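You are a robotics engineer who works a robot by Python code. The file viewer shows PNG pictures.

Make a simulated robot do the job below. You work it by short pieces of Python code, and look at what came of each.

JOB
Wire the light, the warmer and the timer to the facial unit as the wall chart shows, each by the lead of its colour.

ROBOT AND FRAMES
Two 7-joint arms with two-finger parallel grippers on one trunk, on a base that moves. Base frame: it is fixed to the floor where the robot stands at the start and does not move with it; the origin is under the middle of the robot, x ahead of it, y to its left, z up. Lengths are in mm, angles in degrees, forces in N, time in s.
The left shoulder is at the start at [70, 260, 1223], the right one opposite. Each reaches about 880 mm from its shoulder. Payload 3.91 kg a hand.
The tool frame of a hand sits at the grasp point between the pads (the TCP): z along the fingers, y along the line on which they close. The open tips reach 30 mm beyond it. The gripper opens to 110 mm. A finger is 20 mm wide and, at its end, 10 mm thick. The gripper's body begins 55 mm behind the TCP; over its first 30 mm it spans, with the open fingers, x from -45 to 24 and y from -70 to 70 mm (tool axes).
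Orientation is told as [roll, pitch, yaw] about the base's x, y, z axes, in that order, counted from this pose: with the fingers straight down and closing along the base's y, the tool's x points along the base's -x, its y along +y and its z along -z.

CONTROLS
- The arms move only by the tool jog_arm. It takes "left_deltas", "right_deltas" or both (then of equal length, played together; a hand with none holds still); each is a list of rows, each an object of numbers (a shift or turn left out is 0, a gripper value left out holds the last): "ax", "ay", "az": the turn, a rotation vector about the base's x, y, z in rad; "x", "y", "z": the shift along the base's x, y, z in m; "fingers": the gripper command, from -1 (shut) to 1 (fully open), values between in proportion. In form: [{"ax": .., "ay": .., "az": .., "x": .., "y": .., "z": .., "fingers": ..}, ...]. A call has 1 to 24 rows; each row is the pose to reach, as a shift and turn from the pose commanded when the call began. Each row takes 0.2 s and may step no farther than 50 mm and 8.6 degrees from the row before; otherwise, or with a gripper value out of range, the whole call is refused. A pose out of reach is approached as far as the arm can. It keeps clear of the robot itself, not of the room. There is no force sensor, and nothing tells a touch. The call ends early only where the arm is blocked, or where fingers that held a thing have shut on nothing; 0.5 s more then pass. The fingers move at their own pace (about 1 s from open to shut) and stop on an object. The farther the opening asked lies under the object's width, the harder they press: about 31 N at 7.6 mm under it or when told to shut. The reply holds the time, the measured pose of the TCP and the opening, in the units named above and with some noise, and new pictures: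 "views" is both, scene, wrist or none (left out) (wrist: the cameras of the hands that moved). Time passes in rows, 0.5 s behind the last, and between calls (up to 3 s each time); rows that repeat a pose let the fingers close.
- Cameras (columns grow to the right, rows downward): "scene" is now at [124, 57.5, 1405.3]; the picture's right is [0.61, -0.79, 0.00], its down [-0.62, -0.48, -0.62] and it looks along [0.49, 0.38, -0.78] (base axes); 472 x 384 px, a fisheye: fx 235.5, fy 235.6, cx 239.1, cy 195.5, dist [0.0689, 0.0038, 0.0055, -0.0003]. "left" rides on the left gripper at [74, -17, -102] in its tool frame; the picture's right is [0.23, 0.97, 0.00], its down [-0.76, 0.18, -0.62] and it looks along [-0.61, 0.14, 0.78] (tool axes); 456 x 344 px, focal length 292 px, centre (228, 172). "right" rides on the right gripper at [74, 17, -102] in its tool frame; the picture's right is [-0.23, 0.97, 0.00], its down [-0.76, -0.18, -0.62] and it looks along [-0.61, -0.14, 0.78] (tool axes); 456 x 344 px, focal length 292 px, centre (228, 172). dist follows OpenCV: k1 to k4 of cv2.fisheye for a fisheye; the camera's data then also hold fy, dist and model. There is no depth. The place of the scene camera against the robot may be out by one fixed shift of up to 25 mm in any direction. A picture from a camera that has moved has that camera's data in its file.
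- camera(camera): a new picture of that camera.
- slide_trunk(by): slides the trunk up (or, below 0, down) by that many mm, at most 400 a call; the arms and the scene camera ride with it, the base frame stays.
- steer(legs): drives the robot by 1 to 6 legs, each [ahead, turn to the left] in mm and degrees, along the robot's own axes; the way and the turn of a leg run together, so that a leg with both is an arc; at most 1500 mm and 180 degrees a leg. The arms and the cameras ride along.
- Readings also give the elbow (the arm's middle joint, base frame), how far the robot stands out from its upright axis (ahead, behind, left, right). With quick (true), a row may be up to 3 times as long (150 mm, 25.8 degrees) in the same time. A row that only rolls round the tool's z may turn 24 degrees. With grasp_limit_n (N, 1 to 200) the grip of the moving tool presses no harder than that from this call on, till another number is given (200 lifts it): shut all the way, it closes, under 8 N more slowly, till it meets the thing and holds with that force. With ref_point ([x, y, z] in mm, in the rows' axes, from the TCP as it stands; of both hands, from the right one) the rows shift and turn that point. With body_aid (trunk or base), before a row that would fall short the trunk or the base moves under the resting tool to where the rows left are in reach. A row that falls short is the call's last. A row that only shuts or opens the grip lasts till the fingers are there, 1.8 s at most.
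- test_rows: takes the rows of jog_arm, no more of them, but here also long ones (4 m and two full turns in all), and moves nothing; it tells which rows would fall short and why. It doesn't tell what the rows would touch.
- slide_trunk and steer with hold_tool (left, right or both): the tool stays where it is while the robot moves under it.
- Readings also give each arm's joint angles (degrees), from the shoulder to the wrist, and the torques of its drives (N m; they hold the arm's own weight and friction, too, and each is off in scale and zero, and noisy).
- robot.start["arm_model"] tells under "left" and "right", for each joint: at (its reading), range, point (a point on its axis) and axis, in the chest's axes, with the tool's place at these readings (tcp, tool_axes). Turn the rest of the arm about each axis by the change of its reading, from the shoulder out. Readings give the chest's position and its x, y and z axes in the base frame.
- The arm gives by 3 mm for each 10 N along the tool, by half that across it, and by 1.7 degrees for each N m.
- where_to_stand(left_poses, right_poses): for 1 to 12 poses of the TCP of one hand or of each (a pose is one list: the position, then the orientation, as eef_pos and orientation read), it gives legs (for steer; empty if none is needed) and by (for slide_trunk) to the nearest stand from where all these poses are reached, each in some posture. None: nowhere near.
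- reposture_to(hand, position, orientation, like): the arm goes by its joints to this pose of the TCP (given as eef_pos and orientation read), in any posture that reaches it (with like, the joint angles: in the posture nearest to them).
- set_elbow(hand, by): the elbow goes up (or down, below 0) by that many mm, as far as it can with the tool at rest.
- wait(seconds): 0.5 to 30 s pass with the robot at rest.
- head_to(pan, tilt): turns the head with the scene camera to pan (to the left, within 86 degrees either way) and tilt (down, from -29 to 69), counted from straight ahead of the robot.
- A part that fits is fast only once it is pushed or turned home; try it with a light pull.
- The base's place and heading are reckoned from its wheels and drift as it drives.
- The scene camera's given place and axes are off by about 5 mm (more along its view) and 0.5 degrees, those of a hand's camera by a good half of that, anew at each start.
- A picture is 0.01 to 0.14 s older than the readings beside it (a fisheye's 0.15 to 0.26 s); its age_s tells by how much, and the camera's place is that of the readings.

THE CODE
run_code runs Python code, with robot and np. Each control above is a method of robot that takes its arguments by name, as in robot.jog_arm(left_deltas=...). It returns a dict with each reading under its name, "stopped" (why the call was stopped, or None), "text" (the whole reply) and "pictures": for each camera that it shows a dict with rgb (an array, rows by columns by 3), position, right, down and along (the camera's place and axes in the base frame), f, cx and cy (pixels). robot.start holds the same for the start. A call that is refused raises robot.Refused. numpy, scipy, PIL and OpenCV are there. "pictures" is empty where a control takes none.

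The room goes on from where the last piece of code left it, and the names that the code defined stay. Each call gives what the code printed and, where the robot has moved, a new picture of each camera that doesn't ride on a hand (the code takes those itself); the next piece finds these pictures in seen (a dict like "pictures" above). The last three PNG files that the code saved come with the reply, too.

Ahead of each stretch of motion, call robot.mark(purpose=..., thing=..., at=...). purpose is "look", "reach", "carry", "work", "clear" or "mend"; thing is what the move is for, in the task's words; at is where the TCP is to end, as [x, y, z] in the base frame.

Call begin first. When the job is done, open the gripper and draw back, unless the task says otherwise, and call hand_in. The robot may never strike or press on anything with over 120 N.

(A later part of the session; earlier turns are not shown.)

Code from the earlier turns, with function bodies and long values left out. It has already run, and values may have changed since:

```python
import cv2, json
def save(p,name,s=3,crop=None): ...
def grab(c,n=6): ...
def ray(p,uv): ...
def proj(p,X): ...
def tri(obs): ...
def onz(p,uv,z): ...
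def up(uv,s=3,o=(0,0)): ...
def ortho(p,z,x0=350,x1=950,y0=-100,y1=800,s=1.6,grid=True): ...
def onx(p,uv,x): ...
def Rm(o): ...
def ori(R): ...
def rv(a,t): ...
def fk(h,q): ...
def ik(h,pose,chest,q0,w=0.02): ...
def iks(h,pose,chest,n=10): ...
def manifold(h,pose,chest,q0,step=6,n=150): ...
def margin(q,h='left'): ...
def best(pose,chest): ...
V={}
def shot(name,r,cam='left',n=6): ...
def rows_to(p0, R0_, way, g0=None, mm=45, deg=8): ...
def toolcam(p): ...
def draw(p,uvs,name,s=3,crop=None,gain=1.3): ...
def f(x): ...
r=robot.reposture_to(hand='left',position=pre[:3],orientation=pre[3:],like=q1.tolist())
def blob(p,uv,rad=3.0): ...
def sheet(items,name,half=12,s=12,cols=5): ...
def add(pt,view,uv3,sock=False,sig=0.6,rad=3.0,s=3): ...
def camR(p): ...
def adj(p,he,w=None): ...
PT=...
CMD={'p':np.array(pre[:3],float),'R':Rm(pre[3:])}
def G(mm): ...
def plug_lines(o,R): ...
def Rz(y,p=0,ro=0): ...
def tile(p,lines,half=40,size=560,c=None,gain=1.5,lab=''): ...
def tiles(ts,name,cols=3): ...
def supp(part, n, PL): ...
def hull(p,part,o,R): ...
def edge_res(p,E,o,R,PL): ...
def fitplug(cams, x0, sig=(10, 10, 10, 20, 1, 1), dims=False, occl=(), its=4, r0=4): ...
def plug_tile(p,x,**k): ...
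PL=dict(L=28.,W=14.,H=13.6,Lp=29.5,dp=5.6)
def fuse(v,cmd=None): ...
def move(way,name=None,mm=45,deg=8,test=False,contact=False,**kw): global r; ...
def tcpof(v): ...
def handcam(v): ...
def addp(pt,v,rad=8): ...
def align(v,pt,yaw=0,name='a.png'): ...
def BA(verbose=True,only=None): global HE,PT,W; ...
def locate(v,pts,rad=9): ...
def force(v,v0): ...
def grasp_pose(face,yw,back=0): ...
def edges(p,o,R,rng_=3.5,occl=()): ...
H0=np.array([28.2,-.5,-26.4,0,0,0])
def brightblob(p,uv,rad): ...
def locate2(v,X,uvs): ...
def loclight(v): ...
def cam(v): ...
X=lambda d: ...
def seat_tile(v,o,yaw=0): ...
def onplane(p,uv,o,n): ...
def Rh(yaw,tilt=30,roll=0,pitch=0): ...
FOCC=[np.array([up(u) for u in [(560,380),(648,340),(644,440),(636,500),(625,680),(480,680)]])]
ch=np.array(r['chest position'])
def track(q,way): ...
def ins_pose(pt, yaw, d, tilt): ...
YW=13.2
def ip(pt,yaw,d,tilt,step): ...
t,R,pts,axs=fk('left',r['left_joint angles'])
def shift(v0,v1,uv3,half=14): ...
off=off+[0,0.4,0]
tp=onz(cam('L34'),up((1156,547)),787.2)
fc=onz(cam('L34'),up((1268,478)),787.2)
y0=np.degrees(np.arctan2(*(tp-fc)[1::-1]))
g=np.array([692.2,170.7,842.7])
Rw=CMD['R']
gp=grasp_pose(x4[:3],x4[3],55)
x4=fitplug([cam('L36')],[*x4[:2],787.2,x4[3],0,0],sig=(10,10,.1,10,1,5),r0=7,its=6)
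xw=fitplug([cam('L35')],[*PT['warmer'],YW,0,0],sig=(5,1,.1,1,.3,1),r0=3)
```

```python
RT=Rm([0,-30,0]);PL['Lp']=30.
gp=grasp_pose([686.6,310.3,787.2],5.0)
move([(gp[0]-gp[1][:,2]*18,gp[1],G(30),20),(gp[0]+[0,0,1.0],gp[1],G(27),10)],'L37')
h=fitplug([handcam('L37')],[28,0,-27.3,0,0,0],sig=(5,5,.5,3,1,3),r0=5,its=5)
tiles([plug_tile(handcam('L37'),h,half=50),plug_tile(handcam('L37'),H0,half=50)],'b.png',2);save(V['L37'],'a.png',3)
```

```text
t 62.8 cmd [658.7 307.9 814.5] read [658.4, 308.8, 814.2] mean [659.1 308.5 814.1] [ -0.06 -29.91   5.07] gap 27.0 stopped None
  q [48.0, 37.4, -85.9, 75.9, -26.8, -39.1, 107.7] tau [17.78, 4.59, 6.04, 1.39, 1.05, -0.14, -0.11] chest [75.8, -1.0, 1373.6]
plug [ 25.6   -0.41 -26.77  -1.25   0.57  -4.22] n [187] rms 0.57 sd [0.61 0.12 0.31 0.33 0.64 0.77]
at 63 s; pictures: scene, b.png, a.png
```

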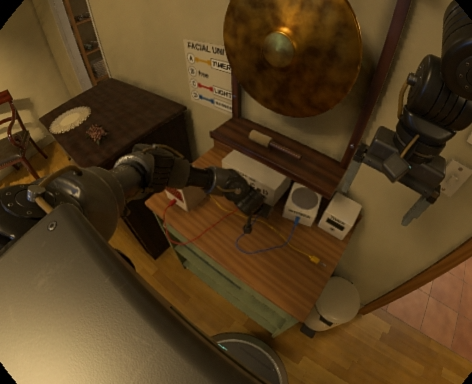

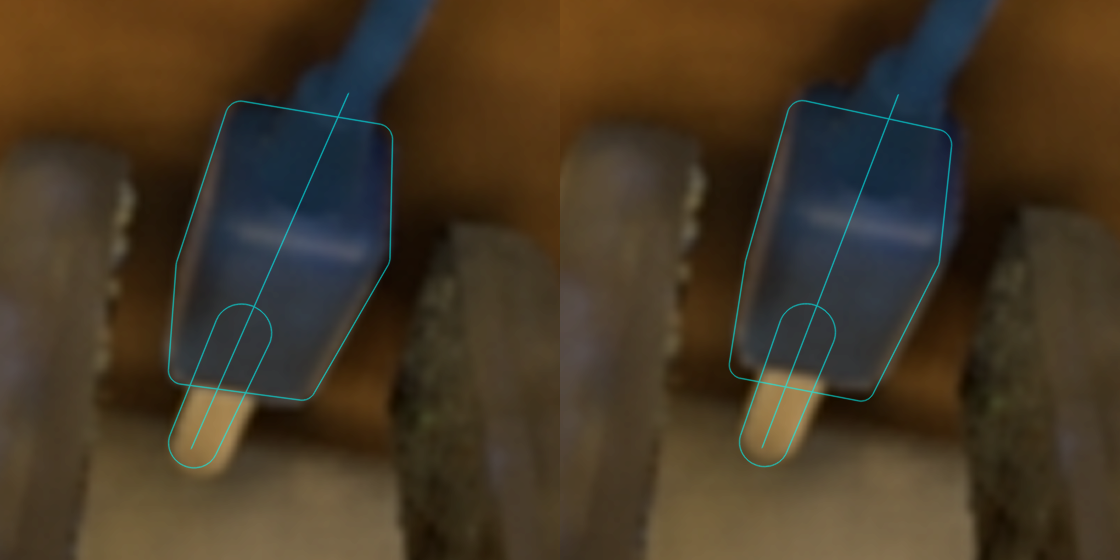

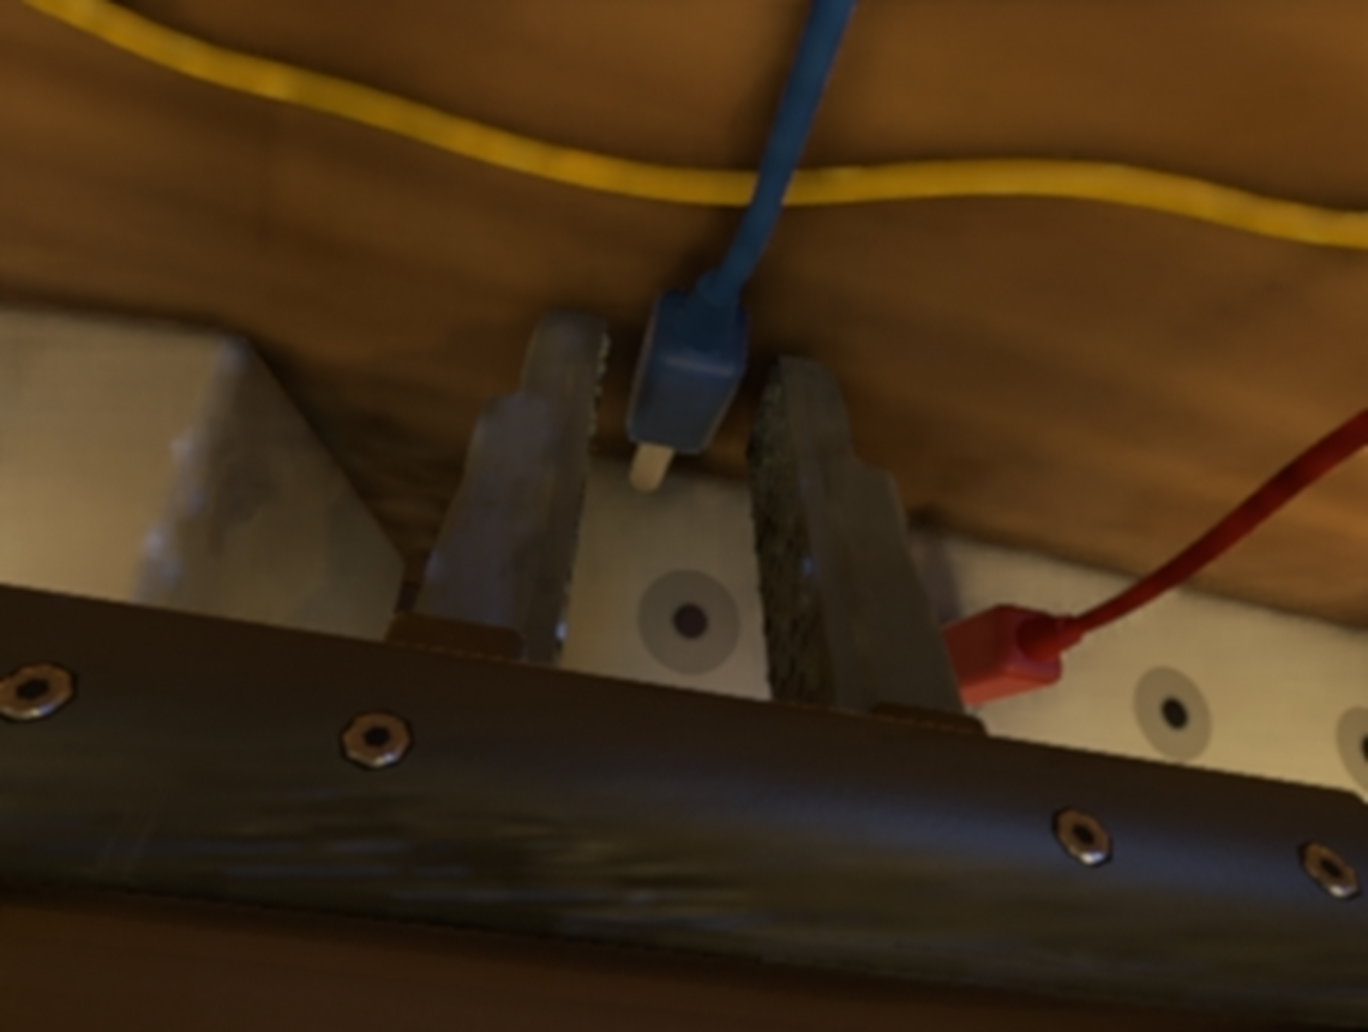

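```python
g=CMD['p']+Rz(5)@[-1.2,0,-1.0]
move([(g,CMD['R'],G(21)),(g,CMD['R'],-1)],'L38')
assert 13<r['left_finger_gap']<15
locate('L38','BD',8);t38,R38=tcpof('L38');f38=RT@R38.T@(np.array([686.6,310.3,787.2])-t38);print(t38,f38)
HAND=fitplug([handcam('L38')],[f38[0],-.4,f38[2],0,0,0],sig=(.5,.5,.3,.5,1,.5),occl=FOCC,r0=3)
robot.mark(purpose='carry',thing='blue lead to socket D of the facial unit',at=[689,327,842])
off=np.zeros(3)
move([(g+[-8,1,8],Rh(4),None,20),ip('D',0,-13,30,12)],'L39')
locate('L39','AB',8);align('L39','D');save(V['L39'],'b.png',3)
```

```text
t 63.5 cmd [657.5 307.8 813.5] read [657.1, 308.7, 813.2] mean [657.  309.1 813.7] [ -0.12 -29.86   5.1 ] gap 13.8 stopped None
  q [47.9, 37.5, -85.9, 76.2, -26.6, -39.3, 107.7] tau [17.88, 5.41, 6.29, 1.59, 0.94, -0.15, -0.06] chest [75.5, -0.8, 1373.6]
locate [ 0.78 -0.14  0.52  0.   -0.   -0.  ] res [-0.  0.  0. -0.]
[657.92 308.56 814.17] [ 28.79  -0.74 -26.9 ]
plug [ 28.43   0.06 -26.93   0.34  -0.7   -0.28] n [123] rms 0.6 sd [0.39 0.13 0.22 0.29 0.71 0.46] 
t 64.7 cmd [645.8 327.1 842.2] read [645.2, 328.2, 841.4] mean [645.9 328.  842.1] [ -0.06 -29.96  -0.09] gap 13.8 stopped None
  q [50.1, 43.6, -87.4, 83.6, -27.9, -37.1, 105.6] tau [18.05, 5.79, 6.87, 1.24, 0.95, -0.19, -0.06] chest [75.0, 0.1, 1373.5]
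locate [ 0.3   0.15 -0.29 -0.    0.   -0.  ] res [-0. -0.  0.  0.]
tcp [646.2 327.9 841.8] tip-socket [-12.67   0.84  -0.03] face-socket [-42.67   0.73  -0.38]
at 65 s; pictures: scene, a.png, b.png
```

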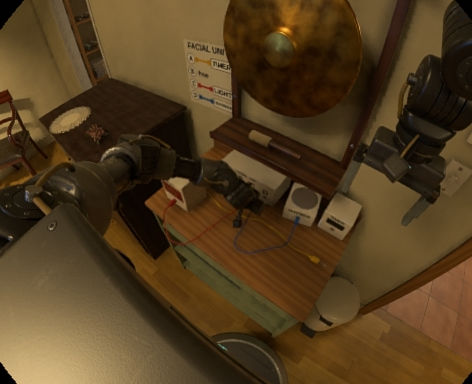

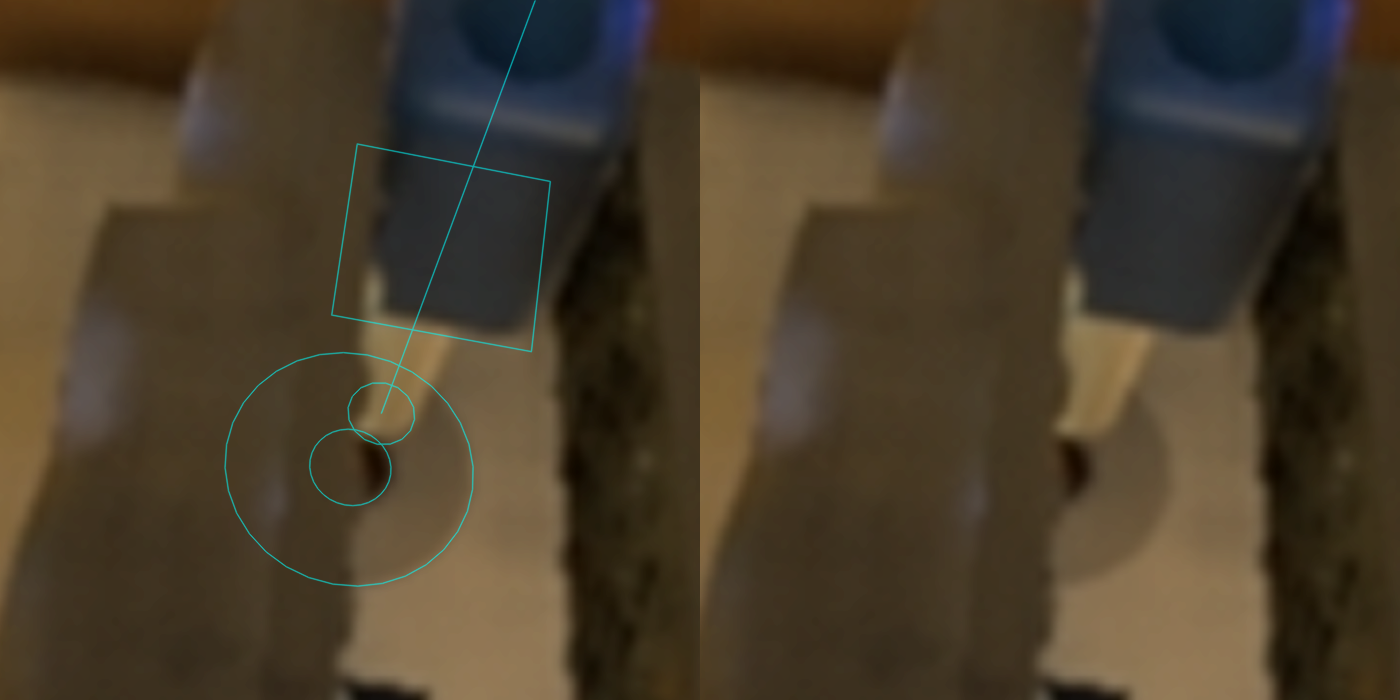

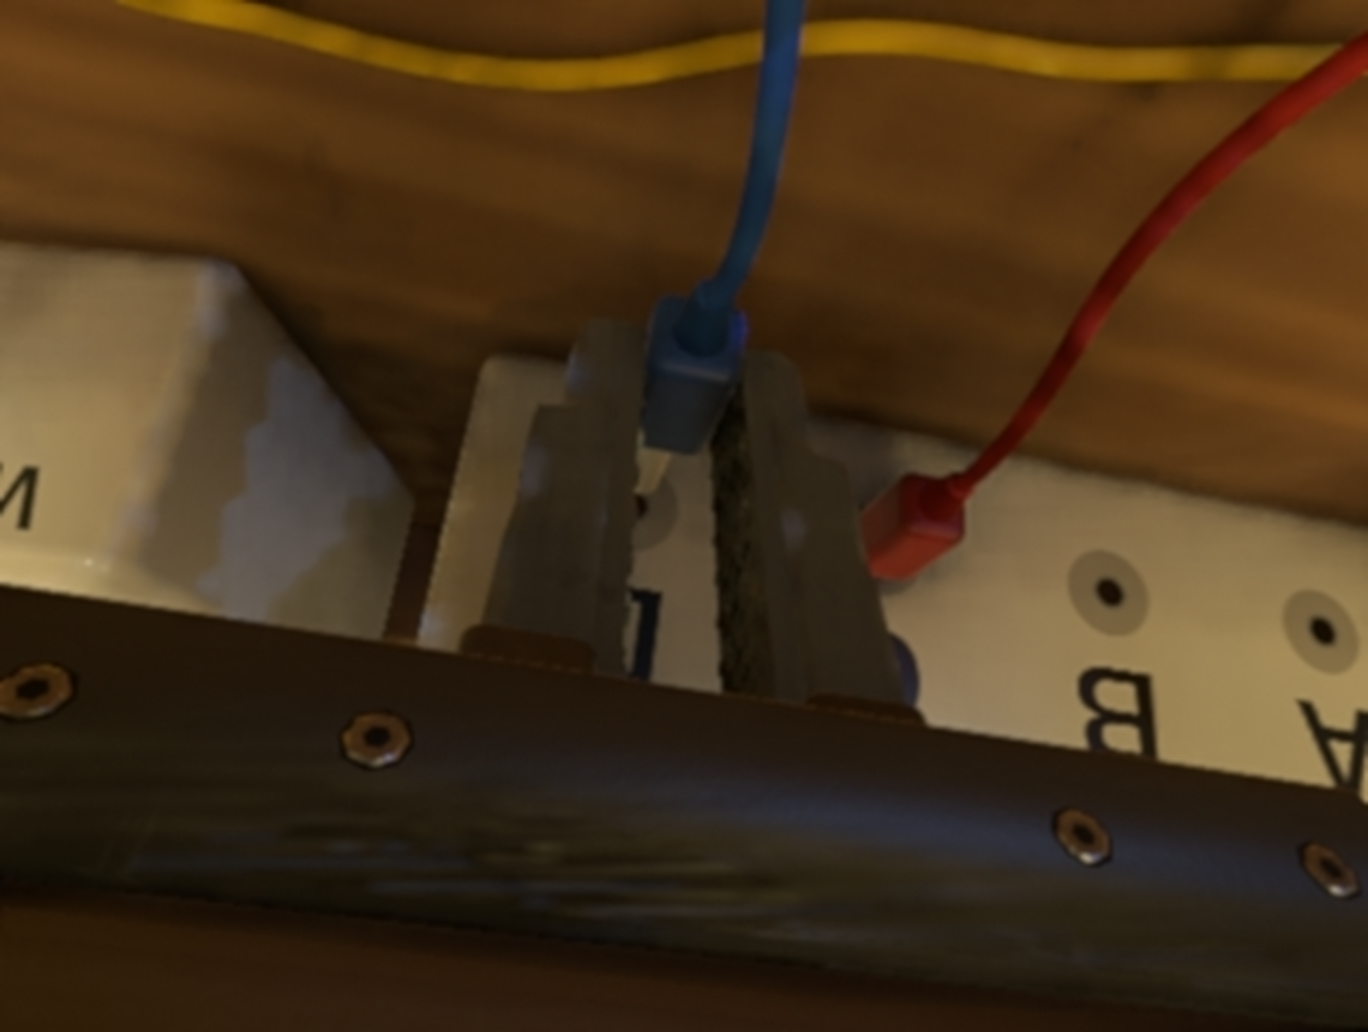

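```python
off=np.array([0,-0.5,0.2])
robot.mark(purpose='work',thing='blue plug into socket D',at=[689,327,842])
move([ip('D',0,-4,30,5),ip('D',0,7.5,30,4)],'L40',contact=True)
locate('L40','B',8);align('L40','D',name='a.png');F=force('L40','L39');print(F)
if F[0]<5:
    move([ip('D',0,37.5,30,5)],'L41',contact=True)
    locate('L41','B',9);align('L41','D',name='b.png');print(force('L41','L40'))
    xh=tcpof('L41')[0][0]
    if abs(xh-688.8)<2:
        move([([xh-4.3,CMD['p'][1]+0.3,CMD['p'][2]+0.3],Rh(0),None,6)],'L42',contact=True)
        locate('L42','B',9);align('L42','D',name='c.png');print(force('L42','L40'))
```

```text
t 66.1 cmd [666.3 326.6 842.4] read [667.2, 327.6, 842.4] mean [667.4 328.1 842.4] [ -0.09 -29.95  -0.03] gap 13.8 stopped None
  q [51.1, 41.4, -86.4, 79.0, -29.0, -34.9, 104.7] tau [18.27, 5.7, 6.64, 1.53, 1.11, -0.14, -0.13] chest [76.4, -0.4, 1373.7]
locate [ 0.36 -0.59 -0.27 -0.    0.   -0.  ] res [-0. -0.]
tcp [667.8 327.5 842.1] tip-socket [8.95 0.49 0.27] face-socket [-21.05   0.36  -0.07]
[ 0.6 -0.4 -0.3]
t 67.6 cmd [696.3 326.6 842.4] read [688.6, 327.4, 842.9] mean [688.8 327.6 842.7] [  0.09 -29.63  -0.28] gap 13.8 stopped None
  q [52.4, 38.5, -85.4, 72.6, -30.7, -31.8, 103.2] tau [25.33, 3.99, 9.49, -0.05, 3.55, -0.54, -0.08] chest [74.1, -0.0, 1372.8]
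t: 67.6
left_eef_pos: [688.6, 327.4, 842.9]
left_orientation: [0.0, -29.6, -0.2]
left_finger_gap: 13.8
left_joint angles: [52.4, 38.5, -85.4, 72.6, -30.7, -31.8, 103.2]
left_joint torques: [25.33, 3.99, 9.49, -0.05, 3.55, -0.54, -0.08]
left_elbow: [397.3, 469.8, 1182.2]
right_eef_pos: [529.2, 9.0, 1265.1]
right_orientation: [0.1, -0.1, 0.0]
right_finger_gap: 110.0
right_joint angles: [119.2, -0.3, -98.9, 97.1, -77.2, 27.9, -171.8]
right_joint torques: [21.93, 3.65, 4.93, -3.96, 0.07, 0.03, 0.14]
right_elbow: [478.8, -228.6, 1554.3]
left joints allow a turn about the tool's z of: [310.0, -210.0]
trunk travel left (down, up): [-883.0, 57.0]
robot x, y, heading: [72.8, -0.0, -0.1]
stands out: [637.0, 284.0, 543.0, 323.0]
chest position: [74.1, -0.0, 1372.8]
chest axes: [[1.0, 0.0002, 0.0022], [-0.0002, 1.0, -0.0001], [-0.0022, 0.0001, 1.0]]
head pan, tilt: [37.8, 51.5]
locate [-0.04 -0.07 -0.19 -0.    0.   -0.  ] res [-0. -0.]
tcp [688.8 327.6 842.5] tip-socket [29.77  0.5   0.31] face-socket [-0.23  0.45  0.14]
[12.8 -0.3 -2.9]
t 68.4 cmd [684.5 326.9 842.7] read [688.3, 327.3, 842.4] mean [687.7 327.7 842.4] [  0.02 -30.28   0.07] gap 13.8 stopped None
  q [52.9, 39.5, -87.4, 74.8, -29.2, -32.7, 104.6] tau [16.04, 3.68, 4.68, 2.26, 0.13, 0.46, -0.17] chest [77.5, 0.7, 1373.1]
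locate [ 0.47 -0.63 -0.25 -0.    0.   -0.  ] res [-0. -0.]
tcp [688.2 327.  842.2] tip-socket [29.51  0.24  0.66] face-socket [-0.49  0.03  0.14]
[-2.9 -1.7 -3. ]
at 68 s; pictures: scene, a.png, b.png, c.png
```

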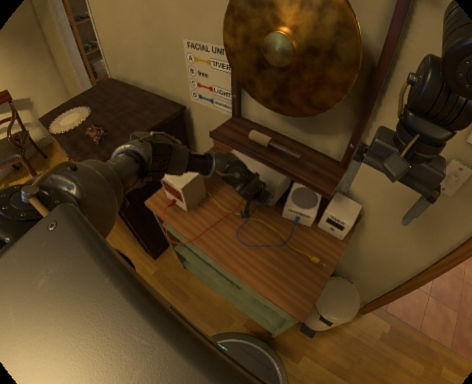

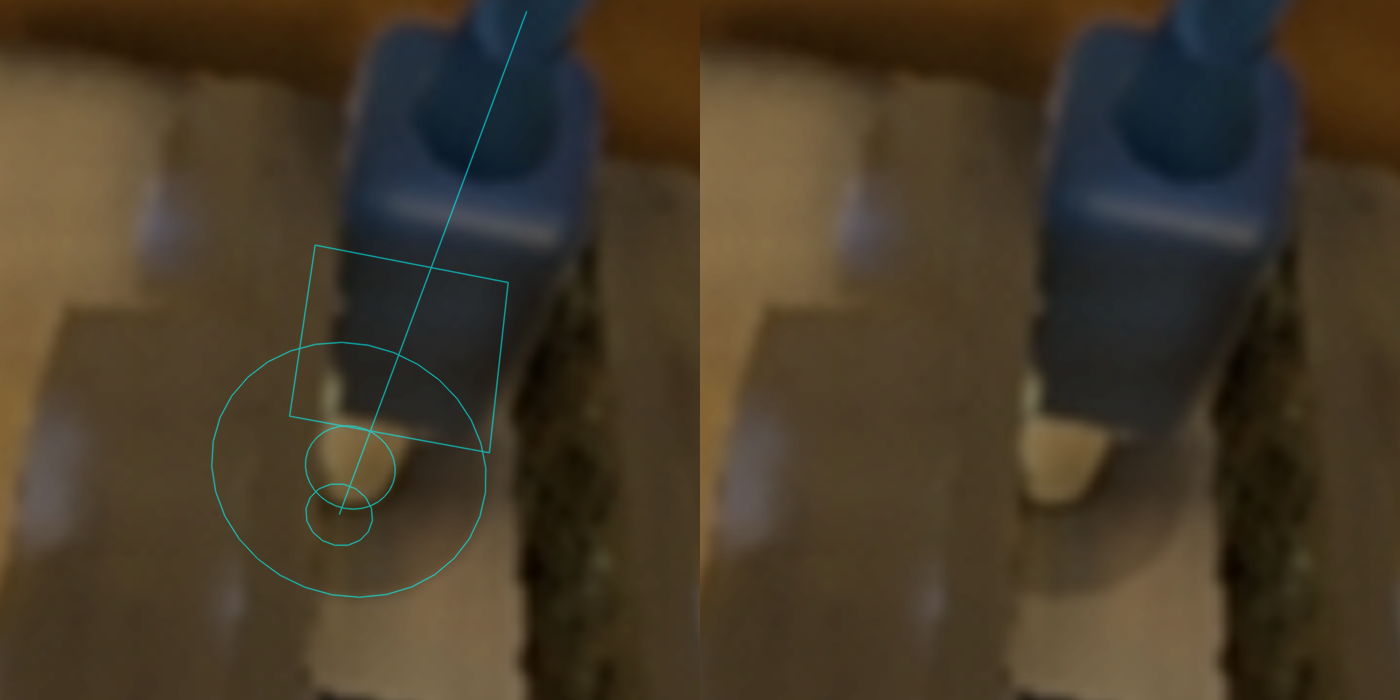

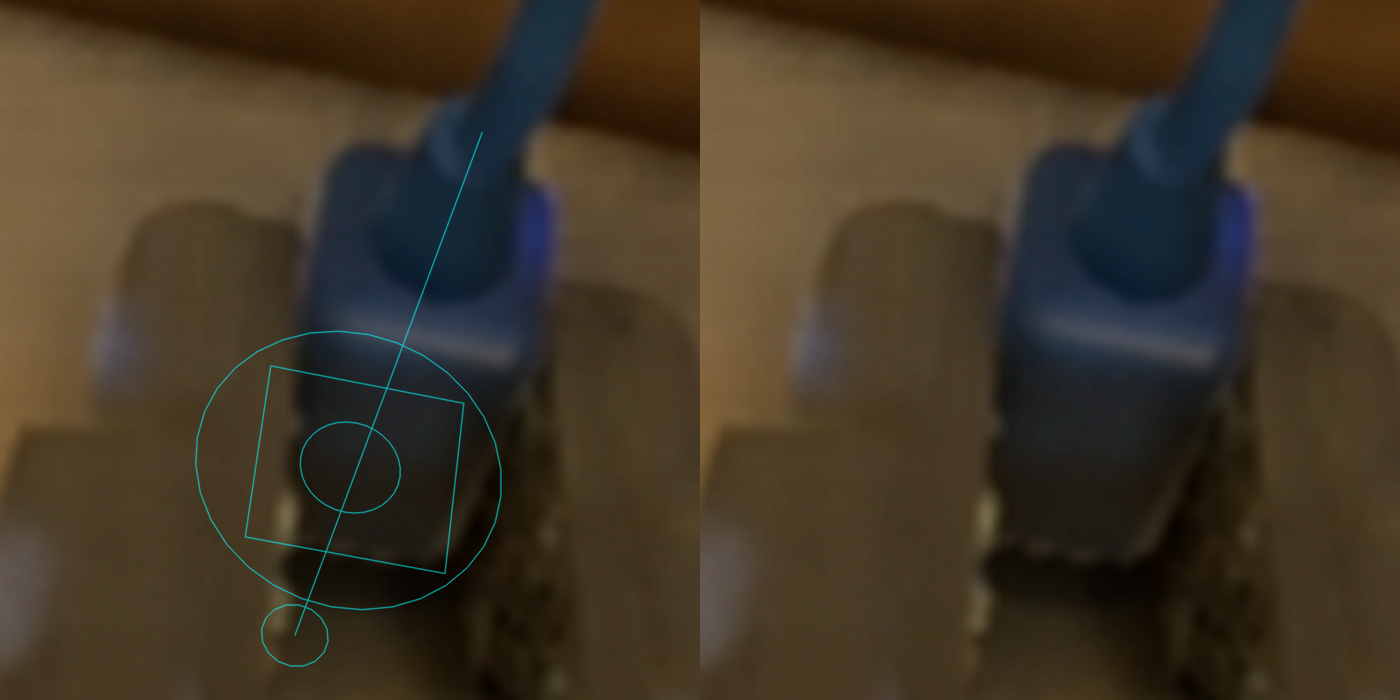

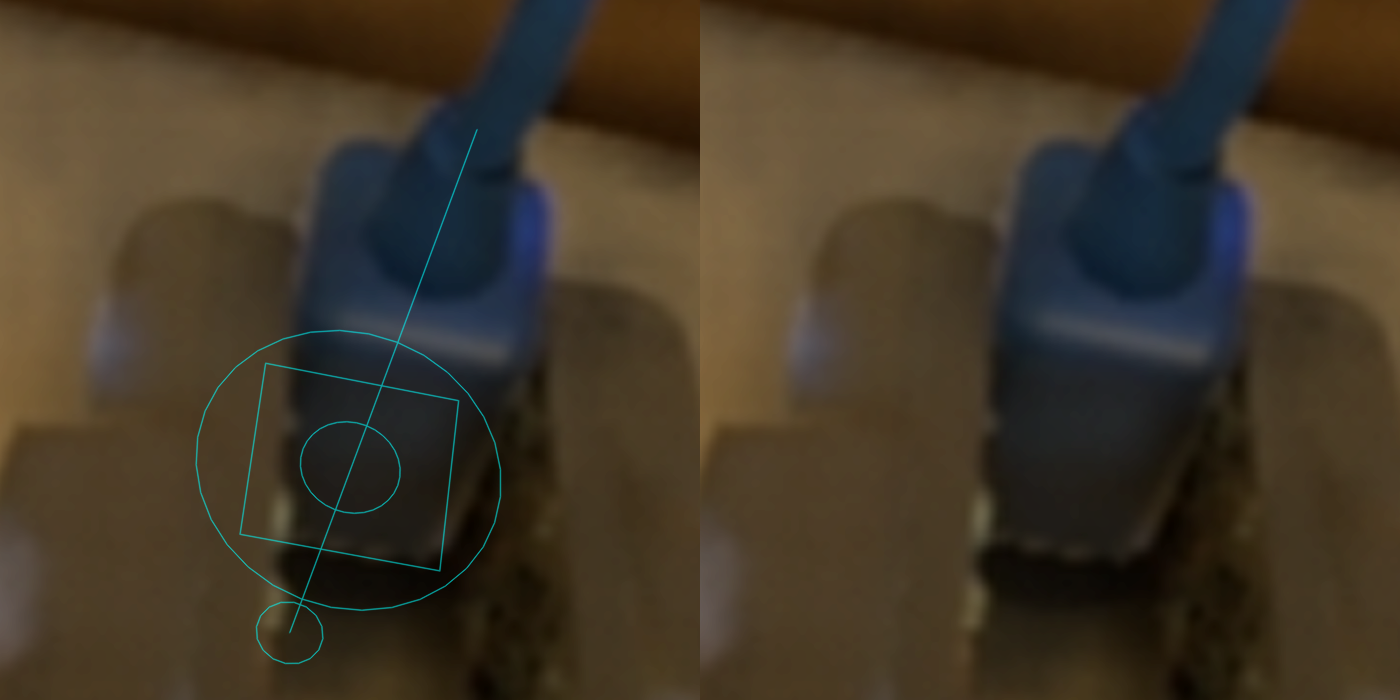

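```python
g=np.array([688,327,842.5])
robot.mark(purpose='clear',thing='blue plug in socket D',at=[668,327,875])
move([(g,Rh(0),G(32)),(g,Rh(0),G(34)),(g+[-20,0,32],Rh(0),None,20)],'L43');save(V['L43'],'a.png',3)
locate('L43','B',8);xd=fitplug([cam('L43')],[*PT['D'],0,0,0],sig=(5,.1,.1,1,.3,1),r0=3)
shot('S43',r,'scene');save(ortho(cam('S43'),785),'c.png',1)
fy=np.array([617.3,28.5,787.2]);gp=grasp_pose(fy,-90,52)
robot.mark(purpose='reach',thing='yellow lead, right plug',at=grasp_pose(fy,-90)[0].round().tolist())
way=[([635,250,892],Rh(-28)),([620,115,882],Rh(-80)),gp]
move(way+[grasp_pose(fy,-90)],test=True)
move(way,'L44',mm=35);save(V['L44'],'b.png',3)
x5=fitplug([cam('L44')],[*fy,-90,0,0],sig=(10,10,.1,3,.5,1),r0=5,its=5)
```

```text
t 69.8 cmd [668.  327.  874.5] read [667.5, 327.9, 874.8] mean [666.7 328.1 874.3] [  0.06 -30.31   0.2 ] gap 33.9 stopped None
  q [53.5, 43.8, -85.2, 84.7, -34.0, -37.3, 108.5] tau [18.77, 5.22, 6.81, 1.23, 0.85, -0.05, -0.06] chest [76.4, -2.1, 1372.5]
locate [-0.36 -0.26 -0.89 -0.    0.    0.  ] res [-0. -0.]
plug [716.47 327.09 815.23   0.34   0.01   1.46] n [140] rms 0.81 sd [0.39 0.08 0.1  0.39 0.3  0.77] 
15 every row is in reach
t 72.9 cmd [617.3  82.5 858.5] read [617.8, 80.6, 859.7] mean [617.2  81.1 859.5] [ -0.09 -29.96 -90.  ] gap 33.9 stopped None
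  q [64.2, 19.8, -101.8, 68.6, -40.1, 5.8, 45.7] tau [22.23, 0.83, 6.6, 1.02, 0.77, 0.24, -0.06] chest [74.5, -0.9, 1373.3]
plug [617.38  29.81 787.21 -90.68   0.03  -0.39] n [176] rms 0.44 sd [0.12 0.34 0.1  0.37 0.48 0.73]
at 73 s; pictures: scene, a.png, c.png, b.png
```

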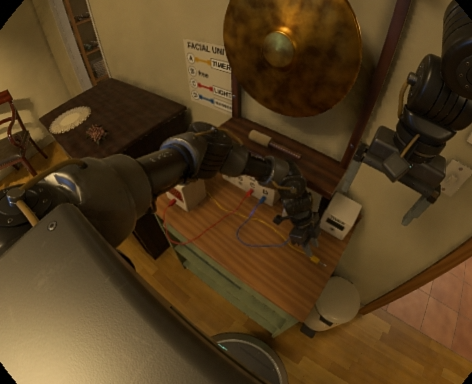

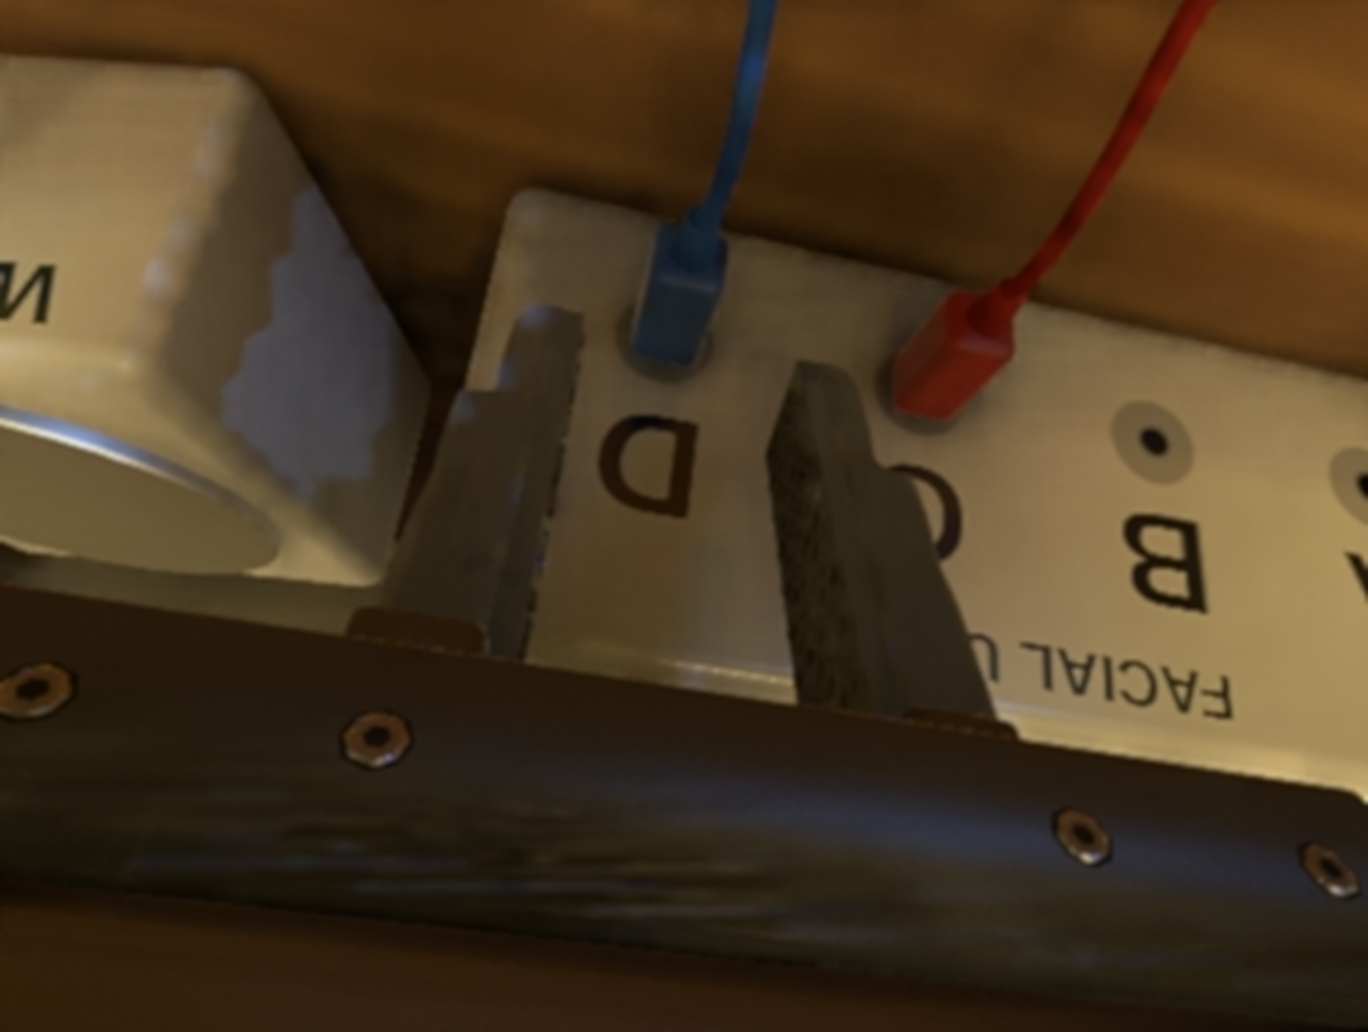

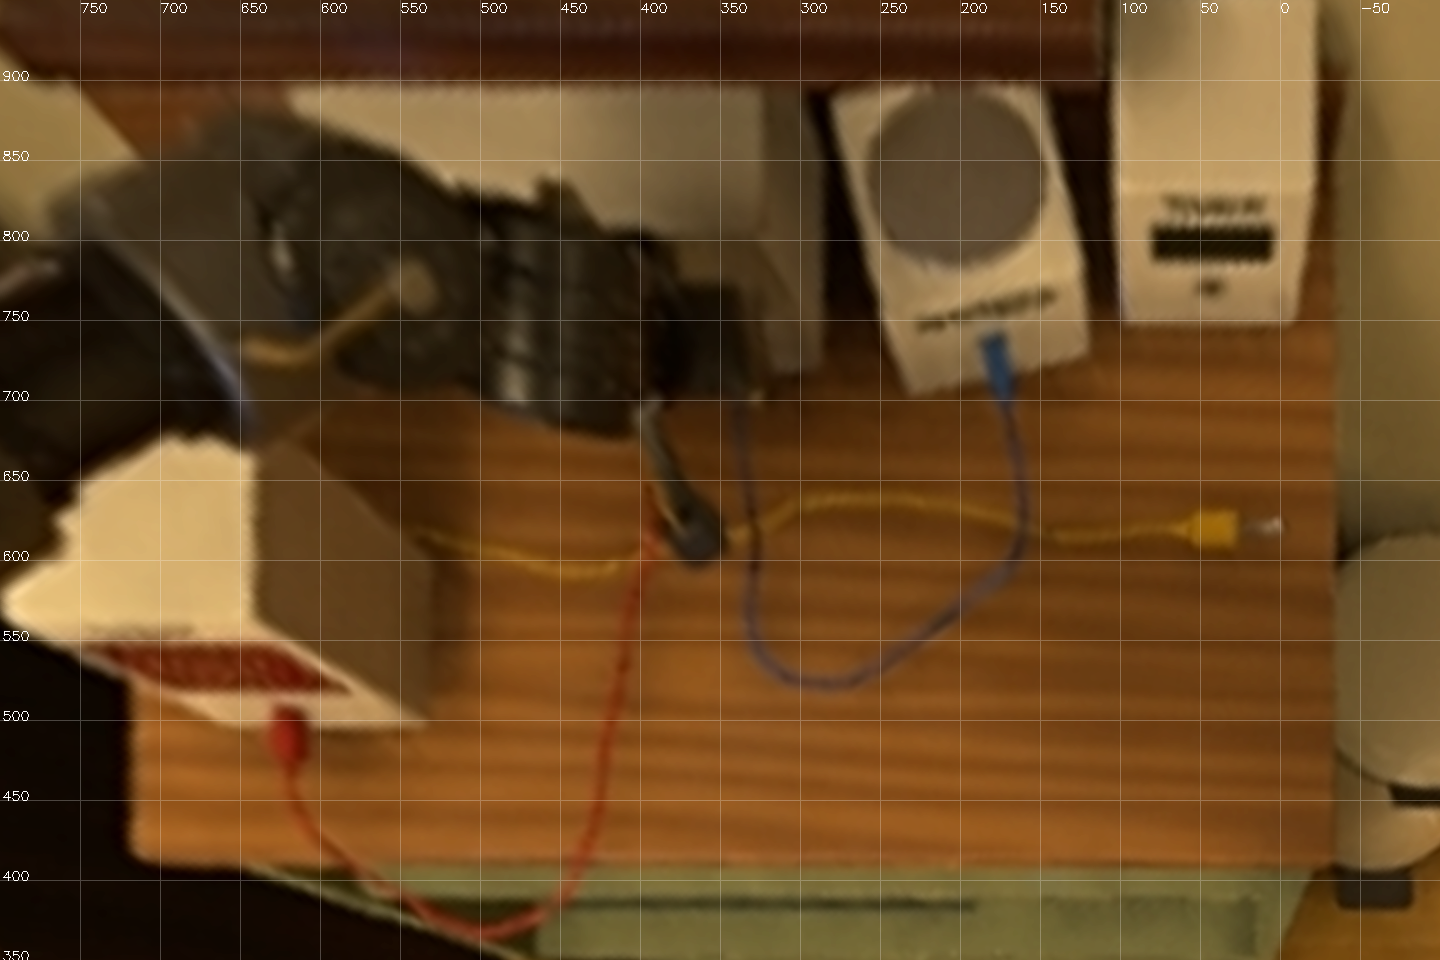

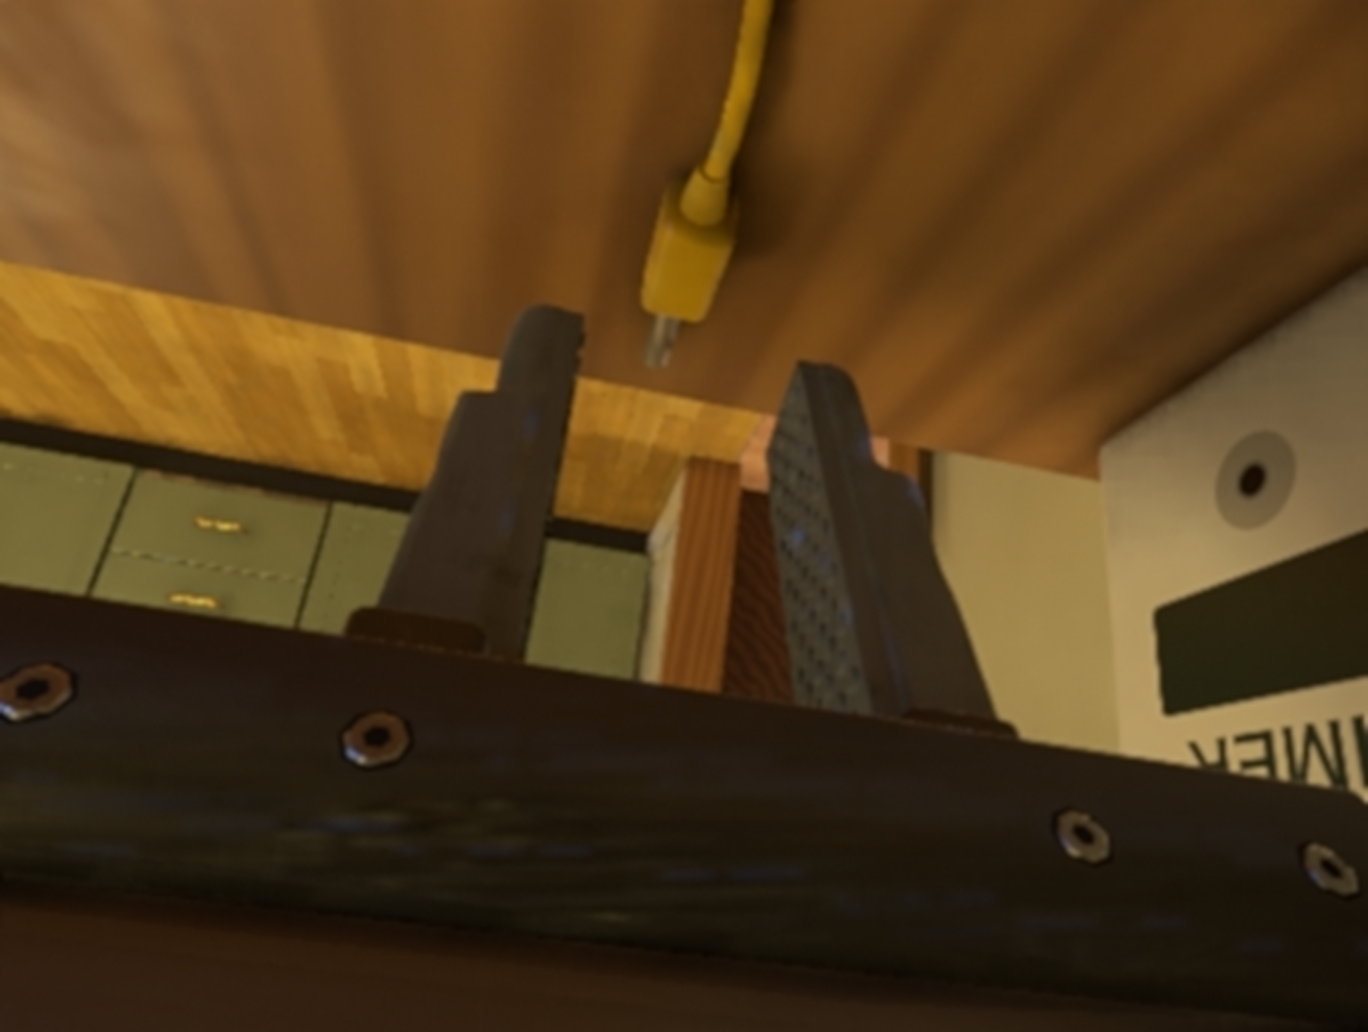

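```python
locate('L44',['timer'],8)
x5=fitplug([cam('L44')],[*x5[:2],787.2,-90,0,0],sig=(10,10,.1,3,.5,1),r0=3)
gp=grasp_pose(x5[:3]+[0,-0.7,0],-90.2)
move([(gp[0]-gp[1][:,2]*18,gp[1],G(30),20),(gp[0]+[0,0,1.0],gp[1],G(27),10)],'L45')
h=fitplug([handcam('L45')],[28,0,-27.3,0,0,0],sig=(5,5,.5,3,1,1),r0=5,its=5)
locate('L45',['timer'],9);print(tcpof('L45')[0])
tiles([plug_tile(handcam('L45'),h,half=50),plug_tile(handcam('L45'),H0,half=50)],'b.png',2);save(V['L45'],'a.png',3)
```

```text
locate [-0.28 -0.78  0.81 -0.   -0.   -0.  ] res [-0.  0.]
plug [617.48  27.8  787.21 -89.29  -0.02  -0.09] n [174] rms 0.48 sd [0.12 0.34 0.1  0.41 0.48 0.86] 
t 74.1 cmd [617.6  55.1 814.5] read [618.1, 54.8, 813.5] mean [617.5  55.  814.3] [ -0.2  -29.94 -89.96] gap 27.0 stopped None
  q [60.0, 12.8, -103.1, 56.4, -37.3, 8.7, 42.1] tau [21.27, -0.56, 5.44, 0.74, 0.79, 0.29, -0.1] chest [74.4, -0.6, 1373.3]
plug [ 25.01  -0.06 -26.84  -0.31  -0.01   0.01] n [197] rms 0.46 sd [0.7  0.12 0.36 0.31 0.66 0.73] 
Traceback (most recent call last):
  File "code60", line 7, in <module>
    locate('L45',['timer'],9);print(tcpof('L45')[0])
    ~~~~~~^^^^^^^^^^^^^^^^^^^
  File "code28", line 5, in locate
    uv=proj(cam(v),PT[k])[0];uvs.append(blob(p,uv,rad))
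                                        ~~~~^^^^^^^^^^
  File "code13", line 9, in blob
    lo,hi=G[m].min(),np.percentile(G[m],75);w=np.clip(lo+0.65*(hi-lo)-G,0,None)*m
          ~~~~~~~~^^
ValueError: zero-size array to reduction operation minimum which has no identity
at 74 s; pictures: scene
```

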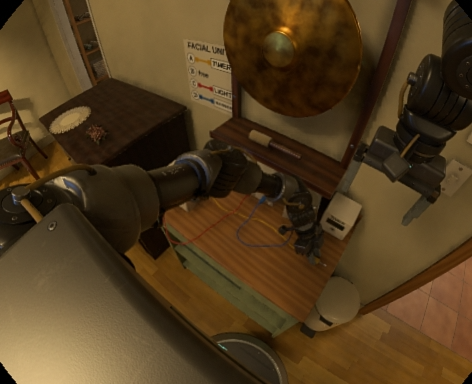

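```python
g=CMD['p']+Rz(-90)@[-2.2,0.2,-1.0]
move([(g,CMD['R'],G(21)),(g,CMD['R'],-1)],'L46')
HAND=fitplug([handcam('L46')],[28,-.4,-26.4,0,0,0],sig=(1.5,.5,.4,.5,1,.5),occl=FOCC,r0=3)
tiles([plug_tile(handcam('L45'),H0,half=50),plug_tile(handcam('L46'),H0,half=50),plug_tile(handcam('L6'),H0,half=50)],'b.png')
way=[([620,45,826],Rh(-90),None,20),([650,-85,838],Rh(-80),None,26)]
move(way+[([660,-130,838],Rh(-75)),([670,-60,845],Rh(-35)),([672,45,842],Rh(0)),([727,45,842],Rh(0))],test=True,mm=60,deg=14)
```

```text
t 74.8 cmd [617.8  57.3 813.5] read [616.8, 58.1, 813.7] mean [617.8  57.9 813.4] [ -0.04 -30.12 -90.07] gap 13.9 stopped None
  q [59.9, 13.0, -103.2, 56.2, -37.2, 8.9, 41.8] tau [20.88, -0.24, 4.96, 0.73, 0.65, 0.15, -0.07] chest [74.2, -0.5, 1373.3]
plug [ 27.55  -0.36 -26.21  -0.47   0.65  -0.37] n [114] rms 0.63 sd [0.66 0.17 0.32 0.34 0.75 0.45] 
15 every row is in reach
at 75 s; pictures: scene, b.png
```

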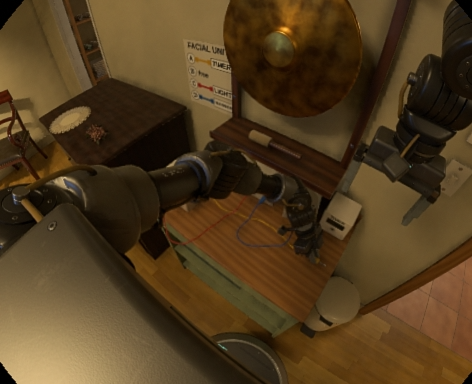

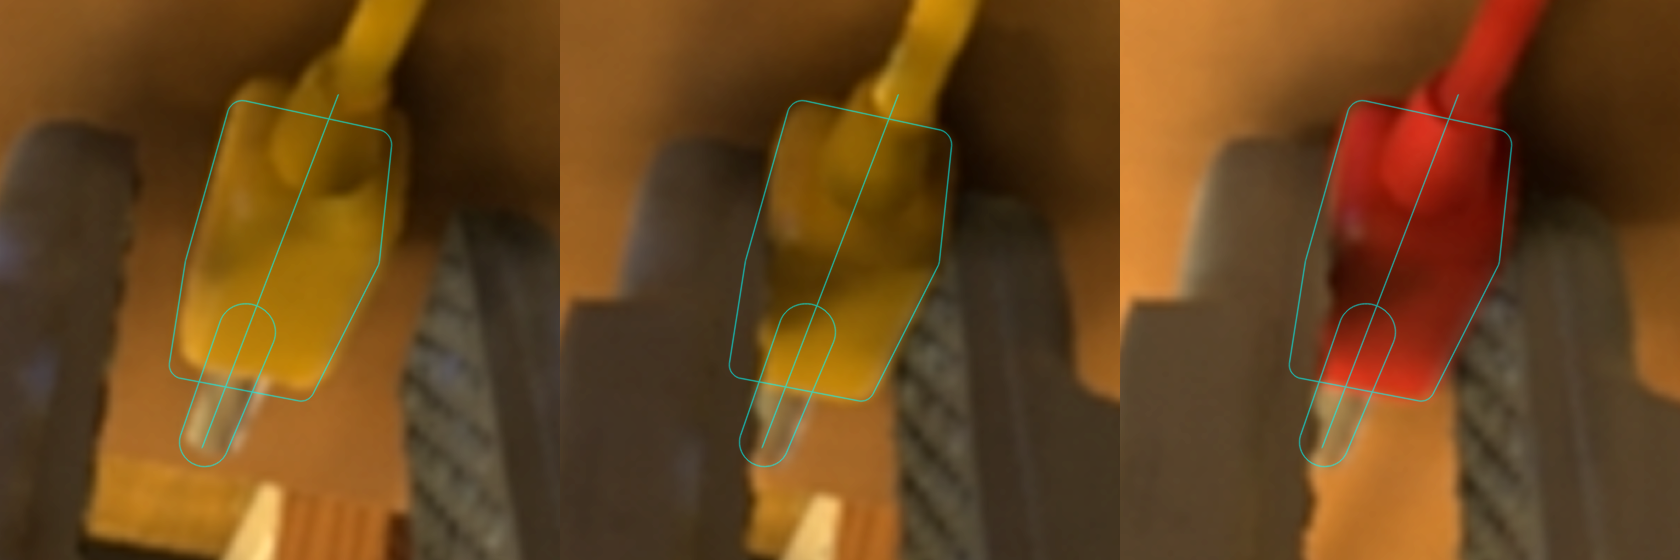

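```python
robot.mark(purpose='carry',thing='yellow lead to the timer',at=[719,45,842])
move(way,'L47')
shot('S47',r,'scene');shot('R47',r,'right')
save(ortho(cam('S47'),785,y0=-200,y1=750),'a.png',1);save(ortho(cam('R47'),785,y0=-200,y1=450),'b.png',1)
```

```text
t 76.7 cmd [650. -85. 838.] read [648.4, -84.9, 835.8] mean [648.6 -84.5 835.4] [  0.08 -29.99 -80.12] gap 13.9 stopped None
  q [60.3, -8.4, -101.5, 34.6, -38.0, 7.2, 52.3] tau [22.5, -4.77, 4.53, 0.43, 0.76, 0.33, -0.02] chest [74.9, -1.3, 1373.0]
at 77 s; pictures: scene, a.png, b.png
```

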